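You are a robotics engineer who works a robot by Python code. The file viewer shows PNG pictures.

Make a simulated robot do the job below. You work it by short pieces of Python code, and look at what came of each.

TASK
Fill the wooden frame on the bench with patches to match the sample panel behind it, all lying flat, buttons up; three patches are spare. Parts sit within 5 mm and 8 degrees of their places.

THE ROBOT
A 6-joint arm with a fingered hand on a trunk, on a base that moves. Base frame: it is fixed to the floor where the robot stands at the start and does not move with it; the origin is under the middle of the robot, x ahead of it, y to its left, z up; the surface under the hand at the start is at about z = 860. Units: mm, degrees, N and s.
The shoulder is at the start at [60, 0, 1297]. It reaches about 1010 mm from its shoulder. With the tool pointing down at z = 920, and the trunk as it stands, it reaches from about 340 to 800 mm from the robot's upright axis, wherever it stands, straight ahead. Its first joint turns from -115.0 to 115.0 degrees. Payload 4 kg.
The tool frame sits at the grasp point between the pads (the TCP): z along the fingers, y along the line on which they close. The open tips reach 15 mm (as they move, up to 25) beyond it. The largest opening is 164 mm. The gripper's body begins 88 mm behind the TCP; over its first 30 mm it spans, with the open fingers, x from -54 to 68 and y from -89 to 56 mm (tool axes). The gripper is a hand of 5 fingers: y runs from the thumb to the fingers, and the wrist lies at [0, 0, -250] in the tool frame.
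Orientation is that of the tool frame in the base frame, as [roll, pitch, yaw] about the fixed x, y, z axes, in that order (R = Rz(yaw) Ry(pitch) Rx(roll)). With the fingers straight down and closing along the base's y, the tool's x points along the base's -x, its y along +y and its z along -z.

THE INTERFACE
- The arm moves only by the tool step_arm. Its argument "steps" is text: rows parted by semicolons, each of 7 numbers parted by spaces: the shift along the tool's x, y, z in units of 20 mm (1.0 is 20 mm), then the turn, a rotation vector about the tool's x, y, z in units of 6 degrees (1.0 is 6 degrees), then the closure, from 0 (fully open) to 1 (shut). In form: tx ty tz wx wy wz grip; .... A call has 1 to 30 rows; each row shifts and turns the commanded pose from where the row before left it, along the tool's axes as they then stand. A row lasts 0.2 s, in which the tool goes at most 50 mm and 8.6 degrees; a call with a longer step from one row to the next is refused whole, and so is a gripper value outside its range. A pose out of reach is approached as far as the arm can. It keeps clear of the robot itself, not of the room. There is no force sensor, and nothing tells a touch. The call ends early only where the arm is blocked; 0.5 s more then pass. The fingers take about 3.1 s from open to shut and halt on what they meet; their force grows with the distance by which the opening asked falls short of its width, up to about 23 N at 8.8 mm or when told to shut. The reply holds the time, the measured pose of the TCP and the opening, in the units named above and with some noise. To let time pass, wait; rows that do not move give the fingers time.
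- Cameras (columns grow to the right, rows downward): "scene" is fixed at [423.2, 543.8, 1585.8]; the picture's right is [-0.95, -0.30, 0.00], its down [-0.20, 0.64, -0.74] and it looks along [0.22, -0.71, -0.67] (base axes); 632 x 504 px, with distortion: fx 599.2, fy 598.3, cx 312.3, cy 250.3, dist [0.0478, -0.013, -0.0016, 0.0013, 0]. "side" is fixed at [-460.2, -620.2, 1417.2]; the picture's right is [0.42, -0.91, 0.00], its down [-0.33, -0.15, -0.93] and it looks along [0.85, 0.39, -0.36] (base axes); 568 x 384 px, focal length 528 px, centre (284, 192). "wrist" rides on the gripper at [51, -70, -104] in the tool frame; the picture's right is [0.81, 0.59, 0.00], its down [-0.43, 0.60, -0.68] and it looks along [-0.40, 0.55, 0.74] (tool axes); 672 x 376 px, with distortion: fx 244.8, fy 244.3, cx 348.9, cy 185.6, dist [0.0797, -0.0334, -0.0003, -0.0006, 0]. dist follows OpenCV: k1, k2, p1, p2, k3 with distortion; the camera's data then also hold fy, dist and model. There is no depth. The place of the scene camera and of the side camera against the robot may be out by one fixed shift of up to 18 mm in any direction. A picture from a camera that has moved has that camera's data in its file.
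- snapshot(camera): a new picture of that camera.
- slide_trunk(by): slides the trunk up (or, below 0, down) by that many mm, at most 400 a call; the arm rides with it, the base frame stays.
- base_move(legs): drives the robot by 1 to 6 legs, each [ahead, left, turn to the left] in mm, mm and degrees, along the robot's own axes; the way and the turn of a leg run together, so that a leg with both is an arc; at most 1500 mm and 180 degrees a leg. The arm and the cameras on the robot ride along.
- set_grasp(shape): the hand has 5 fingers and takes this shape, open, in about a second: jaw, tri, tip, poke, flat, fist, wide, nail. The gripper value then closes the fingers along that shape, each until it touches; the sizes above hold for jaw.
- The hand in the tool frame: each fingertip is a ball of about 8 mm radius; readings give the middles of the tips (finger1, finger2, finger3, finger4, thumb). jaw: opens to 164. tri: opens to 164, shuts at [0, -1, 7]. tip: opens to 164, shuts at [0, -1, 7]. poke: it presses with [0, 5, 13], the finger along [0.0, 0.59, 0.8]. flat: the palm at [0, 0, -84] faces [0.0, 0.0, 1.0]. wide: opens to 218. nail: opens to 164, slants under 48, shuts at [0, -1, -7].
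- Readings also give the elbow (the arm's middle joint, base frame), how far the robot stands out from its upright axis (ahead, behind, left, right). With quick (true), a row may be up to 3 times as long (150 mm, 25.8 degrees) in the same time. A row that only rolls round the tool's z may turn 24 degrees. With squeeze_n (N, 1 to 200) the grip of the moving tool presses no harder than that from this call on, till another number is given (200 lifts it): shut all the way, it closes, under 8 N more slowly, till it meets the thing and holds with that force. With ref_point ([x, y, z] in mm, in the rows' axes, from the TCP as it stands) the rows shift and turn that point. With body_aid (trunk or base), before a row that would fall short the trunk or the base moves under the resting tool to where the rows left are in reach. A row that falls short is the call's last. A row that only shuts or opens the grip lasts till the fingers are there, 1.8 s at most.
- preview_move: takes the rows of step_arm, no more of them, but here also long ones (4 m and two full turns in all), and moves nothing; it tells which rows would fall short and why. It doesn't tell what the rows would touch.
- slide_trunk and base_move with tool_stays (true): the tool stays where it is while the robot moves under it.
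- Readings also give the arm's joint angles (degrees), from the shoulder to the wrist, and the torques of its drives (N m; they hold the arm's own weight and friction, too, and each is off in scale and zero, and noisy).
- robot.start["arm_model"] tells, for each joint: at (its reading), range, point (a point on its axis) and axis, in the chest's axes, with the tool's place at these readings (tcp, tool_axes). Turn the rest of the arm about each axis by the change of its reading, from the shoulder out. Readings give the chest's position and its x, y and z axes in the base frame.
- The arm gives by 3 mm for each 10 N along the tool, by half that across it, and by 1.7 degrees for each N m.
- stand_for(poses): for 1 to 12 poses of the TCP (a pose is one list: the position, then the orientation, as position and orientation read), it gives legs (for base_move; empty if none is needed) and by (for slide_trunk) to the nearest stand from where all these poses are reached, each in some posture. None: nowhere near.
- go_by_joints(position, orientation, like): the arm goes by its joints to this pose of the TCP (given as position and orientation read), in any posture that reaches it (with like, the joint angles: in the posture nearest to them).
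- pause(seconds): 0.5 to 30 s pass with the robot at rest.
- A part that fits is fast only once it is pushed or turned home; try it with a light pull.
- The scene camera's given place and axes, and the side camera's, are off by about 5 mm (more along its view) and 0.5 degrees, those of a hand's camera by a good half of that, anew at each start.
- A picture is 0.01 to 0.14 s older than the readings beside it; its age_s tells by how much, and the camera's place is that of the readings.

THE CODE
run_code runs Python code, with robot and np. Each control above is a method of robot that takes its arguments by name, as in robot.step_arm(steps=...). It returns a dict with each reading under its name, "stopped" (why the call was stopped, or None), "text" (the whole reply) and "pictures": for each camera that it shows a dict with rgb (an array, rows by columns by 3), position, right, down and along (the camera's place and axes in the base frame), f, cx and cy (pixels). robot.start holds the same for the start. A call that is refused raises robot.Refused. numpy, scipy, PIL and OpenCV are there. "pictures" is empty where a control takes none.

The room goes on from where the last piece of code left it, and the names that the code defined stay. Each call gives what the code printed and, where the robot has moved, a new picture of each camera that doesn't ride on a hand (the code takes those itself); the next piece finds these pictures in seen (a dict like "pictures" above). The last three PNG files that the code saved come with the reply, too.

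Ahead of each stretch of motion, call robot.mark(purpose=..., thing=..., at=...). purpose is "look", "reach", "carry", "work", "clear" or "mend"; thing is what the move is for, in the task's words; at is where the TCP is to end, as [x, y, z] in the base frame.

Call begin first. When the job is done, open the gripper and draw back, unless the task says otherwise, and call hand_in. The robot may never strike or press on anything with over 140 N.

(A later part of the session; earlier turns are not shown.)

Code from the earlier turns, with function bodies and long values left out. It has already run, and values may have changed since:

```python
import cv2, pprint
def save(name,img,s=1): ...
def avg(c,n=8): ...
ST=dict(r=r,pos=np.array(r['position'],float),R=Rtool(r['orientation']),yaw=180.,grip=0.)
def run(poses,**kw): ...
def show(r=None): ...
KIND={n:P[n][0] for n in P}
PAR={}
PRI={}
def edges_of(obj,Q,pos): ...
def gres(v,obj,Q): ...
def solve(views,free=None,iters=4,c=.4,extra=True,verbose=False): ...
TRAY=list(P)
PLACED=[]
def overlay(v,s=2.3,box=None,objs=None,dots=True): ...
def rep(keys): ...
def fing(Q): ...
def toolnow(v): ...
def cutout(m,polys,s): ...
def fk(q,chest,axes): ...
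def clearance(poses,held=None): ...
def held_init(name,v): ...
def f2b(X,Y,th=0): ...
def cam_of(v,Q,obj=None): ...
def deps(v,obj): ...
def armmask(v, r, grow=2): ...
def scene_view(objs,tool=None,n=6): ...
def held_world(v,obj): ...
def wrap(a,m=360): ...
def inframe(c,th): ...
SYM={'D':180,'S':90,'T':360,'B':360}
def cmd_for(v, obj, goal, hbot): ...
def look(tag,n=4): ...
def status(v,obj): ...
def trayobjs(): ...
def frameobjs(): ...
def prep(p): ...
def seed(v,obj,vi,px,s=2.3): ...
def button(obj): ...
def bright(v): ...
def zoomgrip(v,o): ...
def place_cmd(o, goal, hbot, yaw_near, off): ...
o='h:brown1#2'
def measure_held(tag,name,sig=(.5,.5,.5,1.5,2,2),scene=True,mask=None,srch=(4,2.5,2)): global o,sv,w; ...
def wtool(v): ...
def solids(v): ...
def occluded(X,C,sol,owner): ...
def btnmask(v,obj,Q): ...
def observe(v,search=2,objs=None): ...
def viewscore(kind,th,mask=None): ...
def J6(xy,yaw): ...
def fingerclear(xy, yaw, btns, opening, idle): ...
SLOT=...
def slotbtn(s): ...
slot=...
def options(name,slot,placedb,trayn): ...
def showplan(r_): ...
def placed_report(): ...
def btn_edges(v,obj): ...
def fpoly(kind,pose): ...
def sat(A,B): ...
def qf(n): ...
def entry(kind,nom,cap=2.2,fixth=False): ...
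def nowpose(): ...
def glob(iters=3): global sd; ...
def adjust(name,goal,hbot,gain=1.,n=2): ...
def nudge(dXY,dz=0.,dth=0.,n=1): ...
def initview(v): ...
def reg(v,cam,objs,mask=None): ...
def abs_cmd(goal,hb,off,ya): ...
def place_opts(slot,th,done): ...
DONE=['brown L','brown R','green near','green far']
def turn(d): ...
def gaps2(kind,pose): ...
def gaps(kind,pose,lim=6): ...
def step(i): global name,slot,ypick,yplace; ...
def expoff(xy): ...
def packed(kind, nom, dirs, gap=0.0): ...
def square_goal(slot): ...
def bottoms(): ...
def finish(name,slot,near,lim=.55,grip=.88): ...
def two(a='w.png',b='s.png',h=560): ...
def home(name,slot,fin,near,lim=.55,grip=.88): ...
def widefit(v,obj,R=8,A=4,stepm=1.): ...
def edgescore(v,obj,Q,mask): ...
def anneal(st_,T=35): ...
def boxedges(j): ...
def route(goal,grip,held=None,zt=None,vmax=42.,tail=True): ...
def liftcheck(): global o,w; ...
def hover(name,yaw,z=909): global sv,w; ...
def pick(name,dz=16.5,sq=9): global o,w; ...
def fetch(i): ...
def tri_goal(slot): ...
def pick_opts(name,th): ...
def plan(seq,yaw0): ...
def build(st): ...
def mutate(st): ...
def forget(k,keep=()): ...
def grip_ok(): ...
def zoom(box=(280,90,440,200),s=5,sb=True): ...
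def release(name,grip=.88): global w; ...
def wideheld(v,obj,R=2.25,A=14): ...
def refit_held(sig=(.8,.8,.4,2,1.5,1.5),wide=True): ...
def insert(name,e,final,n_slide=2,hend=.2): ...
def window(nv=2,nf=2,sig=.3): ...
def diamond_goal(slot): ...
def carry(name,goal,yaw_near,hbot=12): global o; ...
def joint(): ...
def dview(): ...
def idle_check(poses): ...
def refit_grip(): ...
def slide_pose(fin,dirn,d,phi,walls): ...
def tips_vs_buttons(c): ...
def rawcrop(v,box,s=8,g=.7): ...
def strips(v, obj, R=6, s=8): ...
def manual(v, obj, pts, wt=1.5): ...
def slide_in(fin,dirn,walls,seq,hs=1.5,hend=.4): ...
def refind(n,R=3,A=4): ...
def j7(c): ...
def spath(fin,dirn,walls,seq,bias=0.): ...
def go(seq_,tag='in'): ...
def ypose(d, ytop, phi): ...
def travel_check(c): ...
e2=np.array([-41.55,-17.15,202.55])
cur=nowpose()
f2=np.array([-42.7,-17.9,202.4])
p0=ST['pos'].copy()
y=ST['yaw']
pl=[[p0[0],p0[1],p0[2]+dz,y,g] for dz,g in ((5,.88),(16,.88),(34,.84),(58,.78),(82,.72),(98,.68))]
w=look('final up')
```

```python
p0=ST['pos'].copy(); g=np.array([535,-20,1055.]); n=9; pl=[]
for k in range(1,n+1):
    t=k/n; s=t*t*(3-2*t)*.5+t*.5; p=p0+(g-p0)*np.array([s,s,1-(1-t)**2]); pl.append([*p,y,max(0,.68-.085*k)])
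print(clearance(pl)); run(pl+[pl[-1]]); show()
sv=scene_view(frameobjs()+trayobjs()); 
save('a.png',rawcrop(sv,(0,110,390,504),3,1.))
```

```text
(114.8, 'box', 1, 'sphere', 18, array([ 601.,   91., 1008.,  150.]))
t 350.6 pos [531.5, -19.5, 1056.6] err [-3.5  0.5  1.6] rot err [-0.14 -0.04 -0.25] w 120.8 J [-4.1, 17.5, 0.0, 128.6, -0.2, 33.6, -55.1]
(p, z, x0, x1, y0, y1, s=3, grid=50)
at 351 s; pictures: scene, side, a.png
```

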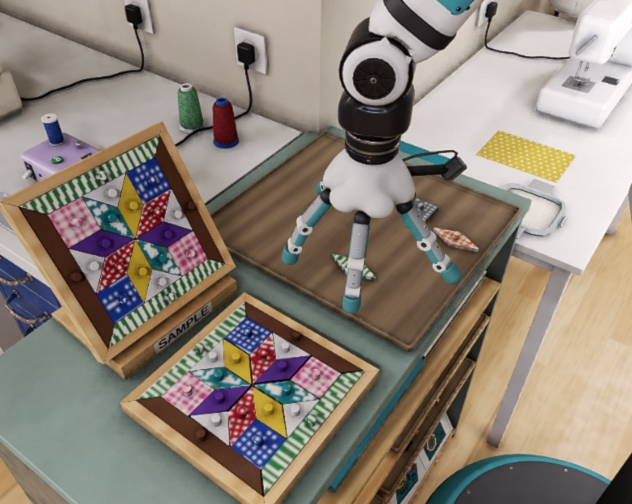

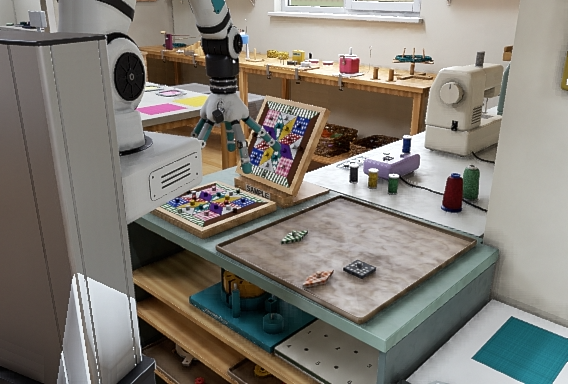

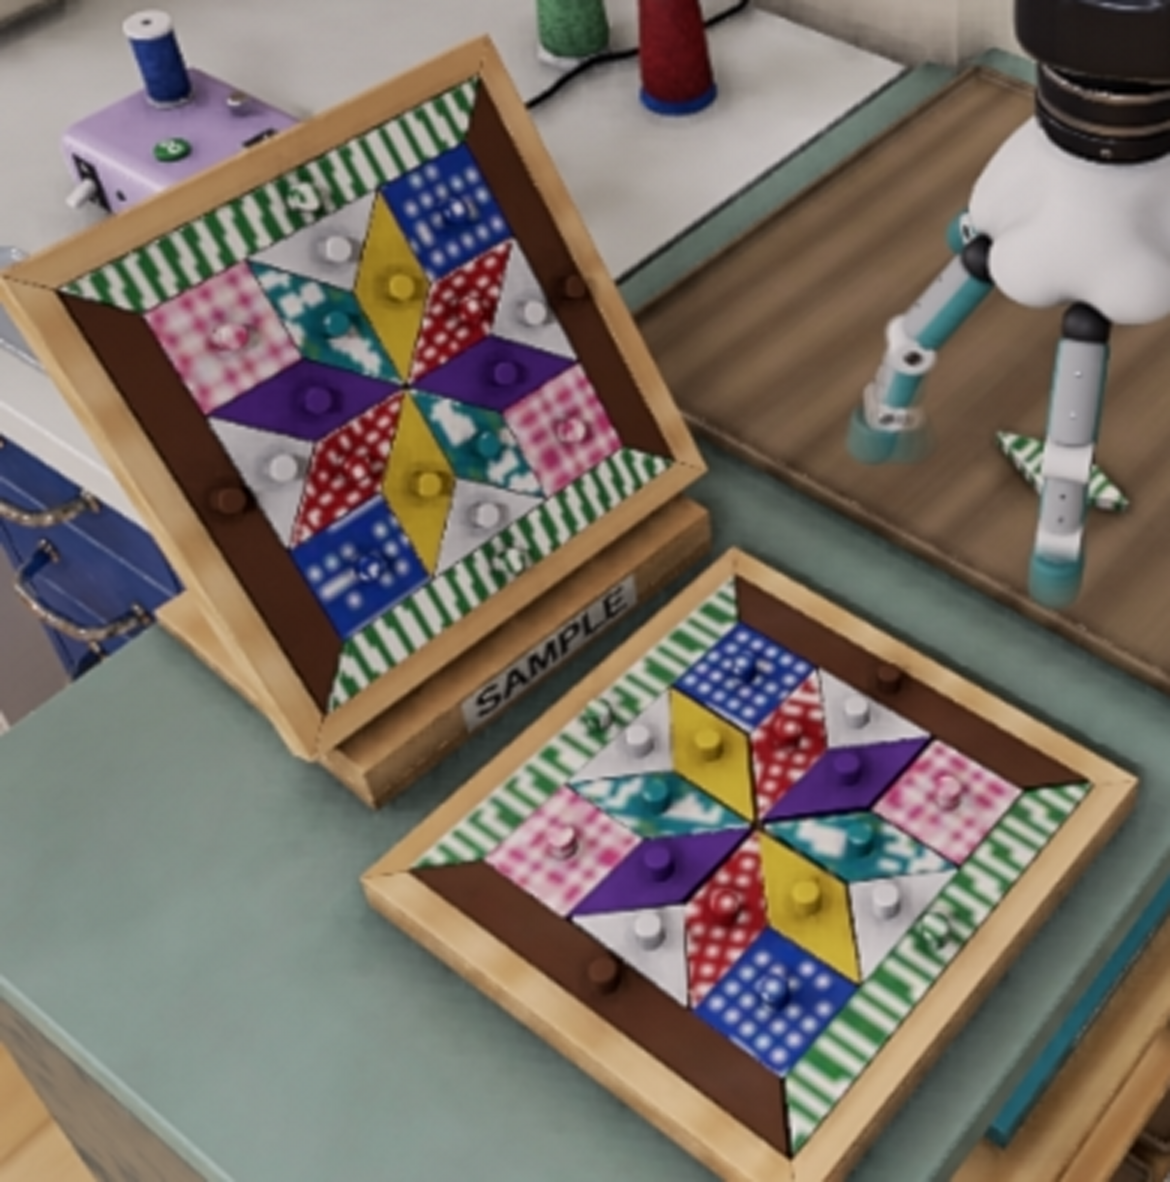

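```python
sv=scene_view(frameobjs()+trayobjs()); old={k:PAR[k].copy() for k in frameobjs()+trayobjs()}
for k in old:
    if k!='frame': PRI[k]=(PAR[k].copy(),np.array([1,1,1.]))
for s_ in (2,1.5): observe(sv,s_); solve([sv],free=[k for k in old if k!='frame'],extra=False)
for n,s in zip(PLACED,DONE):
    q=qf(n); nom=np.array(SLOT[s][1],float)
    print(n.ljust(8),s.ljust(11),np.round(q,1),'off %.1f mm %.1f deg'%(np.hypot(*(q-nom)[:2]),wrap(q[2]-nom[2],SYM[KIND[n]])),'refit moved',np.round(PAR['q:'+n]-old['q:'+n],1))
for n in TRAY: print(n,np.round(PAR['p:'+n],1),np.round(PAR['p:'+n]-old['p:'+n],1))
print(len(PLACED),len(DONE),robot.pause.__name__ if hasattr(robot.pause,'__name__') else '')
save('a.png',overlay(sv,4,(110,285,390,504),frameobjs(),dots=False))
sd=avg('side',4); save('b.png',rawcrop(sd,(140,165,300,245),8,1.))
```

```text
brown2   brown L     [  1.   97.8 179.9] off 1.0 mm -0.1 deg refit moved [ 0.2  0.1 -0. ]
brown1   brown R     [  0.7 -97.4   0. ] off 0.8 mm 0.0 deg refit moved [ 0.1 -0.   0.1]
green1   green near  [-97.5  -0.2 -89.8] off 1.0 mm 0.2 deg refit moved [0.2 0.  0.1]
green2   green far   [98.1  0.9 90. ] off 0.9 mm 0.0 deg refit moved [ 0. -0.  0.]
blue1    blue FR     [ 61.6 -61.2  -0.1] off 0.3 mm -0.1 deg refit moved [-0.1 -0.  -0.1]
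pink1    pink FL     [ 61.9  61.2 -89.8] off 0.6 mm 0.2 deg refit moved [ 0.1 -0.1 -0. ]
pink2    pink NR     [-60.5 -61.4  -0.1] off 0.8 mm -0.1 deg refit moved [ 0.  -0.2 -0. ]
blue2    blue NL     [-61.9  61.6  -0.2] off 0.6 mm -0.2 deg refit moved [-0.  -0.1  0.1]
tri2     tri F       [74.6  0.4 90. ] off 0.5 mm 0.0 deg refit moved [ 0.1 -0.  -0. ]
tri3     tri L       [  0.2  73.7 178. ] off 0.6 mm -2.0 deg refit moved [ 0.  -0.1  0. ]
tri4     tri N       [-74.6   0.1 -89.8] off 0.3 mm 0.2 deg refit moved [-0.   0.1 -0.1]
tri1     tri R       [  1.7 -74.8   0. ] off 1.8 mm 0.0 deg refit moved [-0.1 -0.2  0. ]
yellow2  yellow 157  [-45.2  19.1 -21.6] off 1.5 mm 0.9 deg refit moved [-0.2 -0.1  0.1]
red1     red 112     [-18.6  44.3 112.6] off 0.5 mm 0.1 deg refit moved [ 0.3  0.1 -0.1]
purple1  purple 67   [19.  44.1 67.6] off 0.8 mm 0.1 deg refit moved [-0.   0.2 -0. ]
teal1    teal 22     [43.3 19.2 22.2] off 1.1 mm -0.3 deg refit moved [ 0.1 -0.1 -0.1]
yellow1  yellow 337  [ 44.5 -16.8 -22.8] off 1.6 mm -0.3 deg refit moved [-0.1  0.  -0.1]
red2     red 292     [ 19.1 -43.3 113. ] off 1.1 mm 0.5 deg refit moved [ 0. -0.  0.]
purple2  purple 247  [-15.8 -43.9  67.7] off 2.4 mm 0.2 deg refit moved [-0.2  0.1 -0. ]
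teal2    teal 202    [-43.2 -17.8  22.4] off 0.9 mm -0.1 deg refit moved [ 0.  -0.1 -0.2]
xgreen [ 571.9 -174.5  -22. ] [-0.2 -0.1 -0.1]
xorange [ 418.4 -294.6  -22.7] [ 0.  -0.2 -0.1]
xgrey [ 491.5 -357.   -19.8] [-0.  0. -0.]
20 20 call
at 351 s; pictures: a.png, b.png
```

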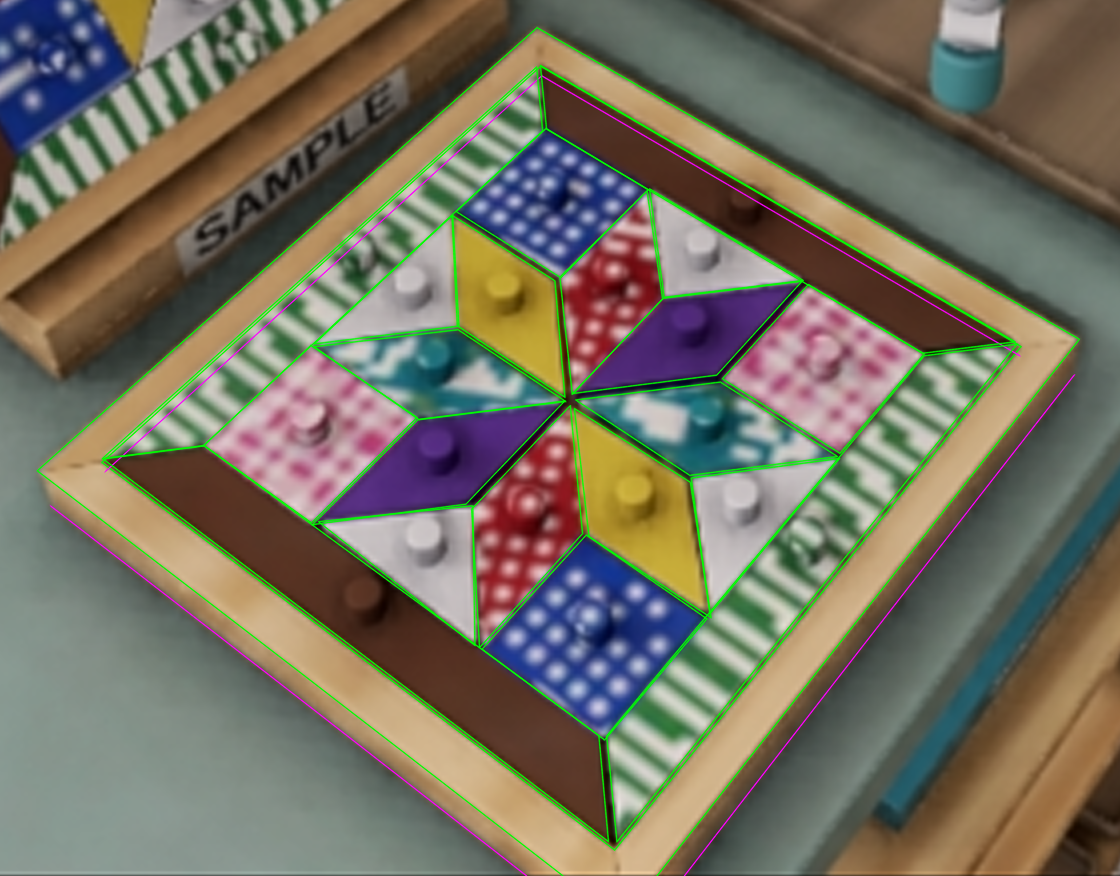

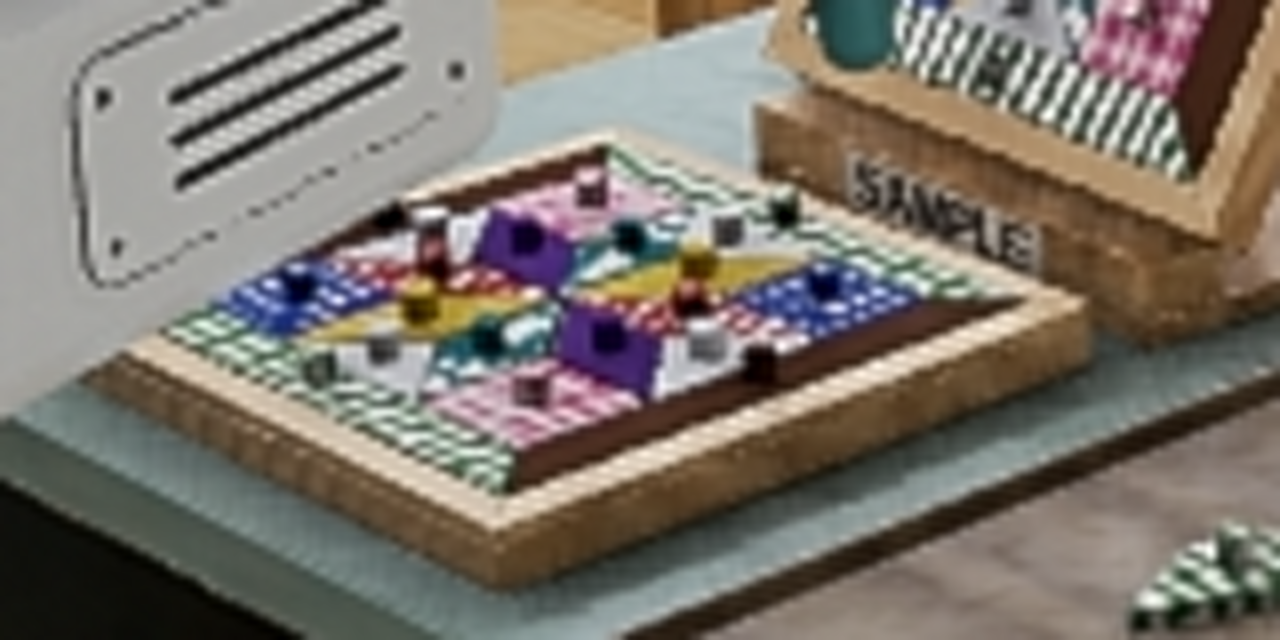

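Request:
hand_in()

```text
Handed in.
```

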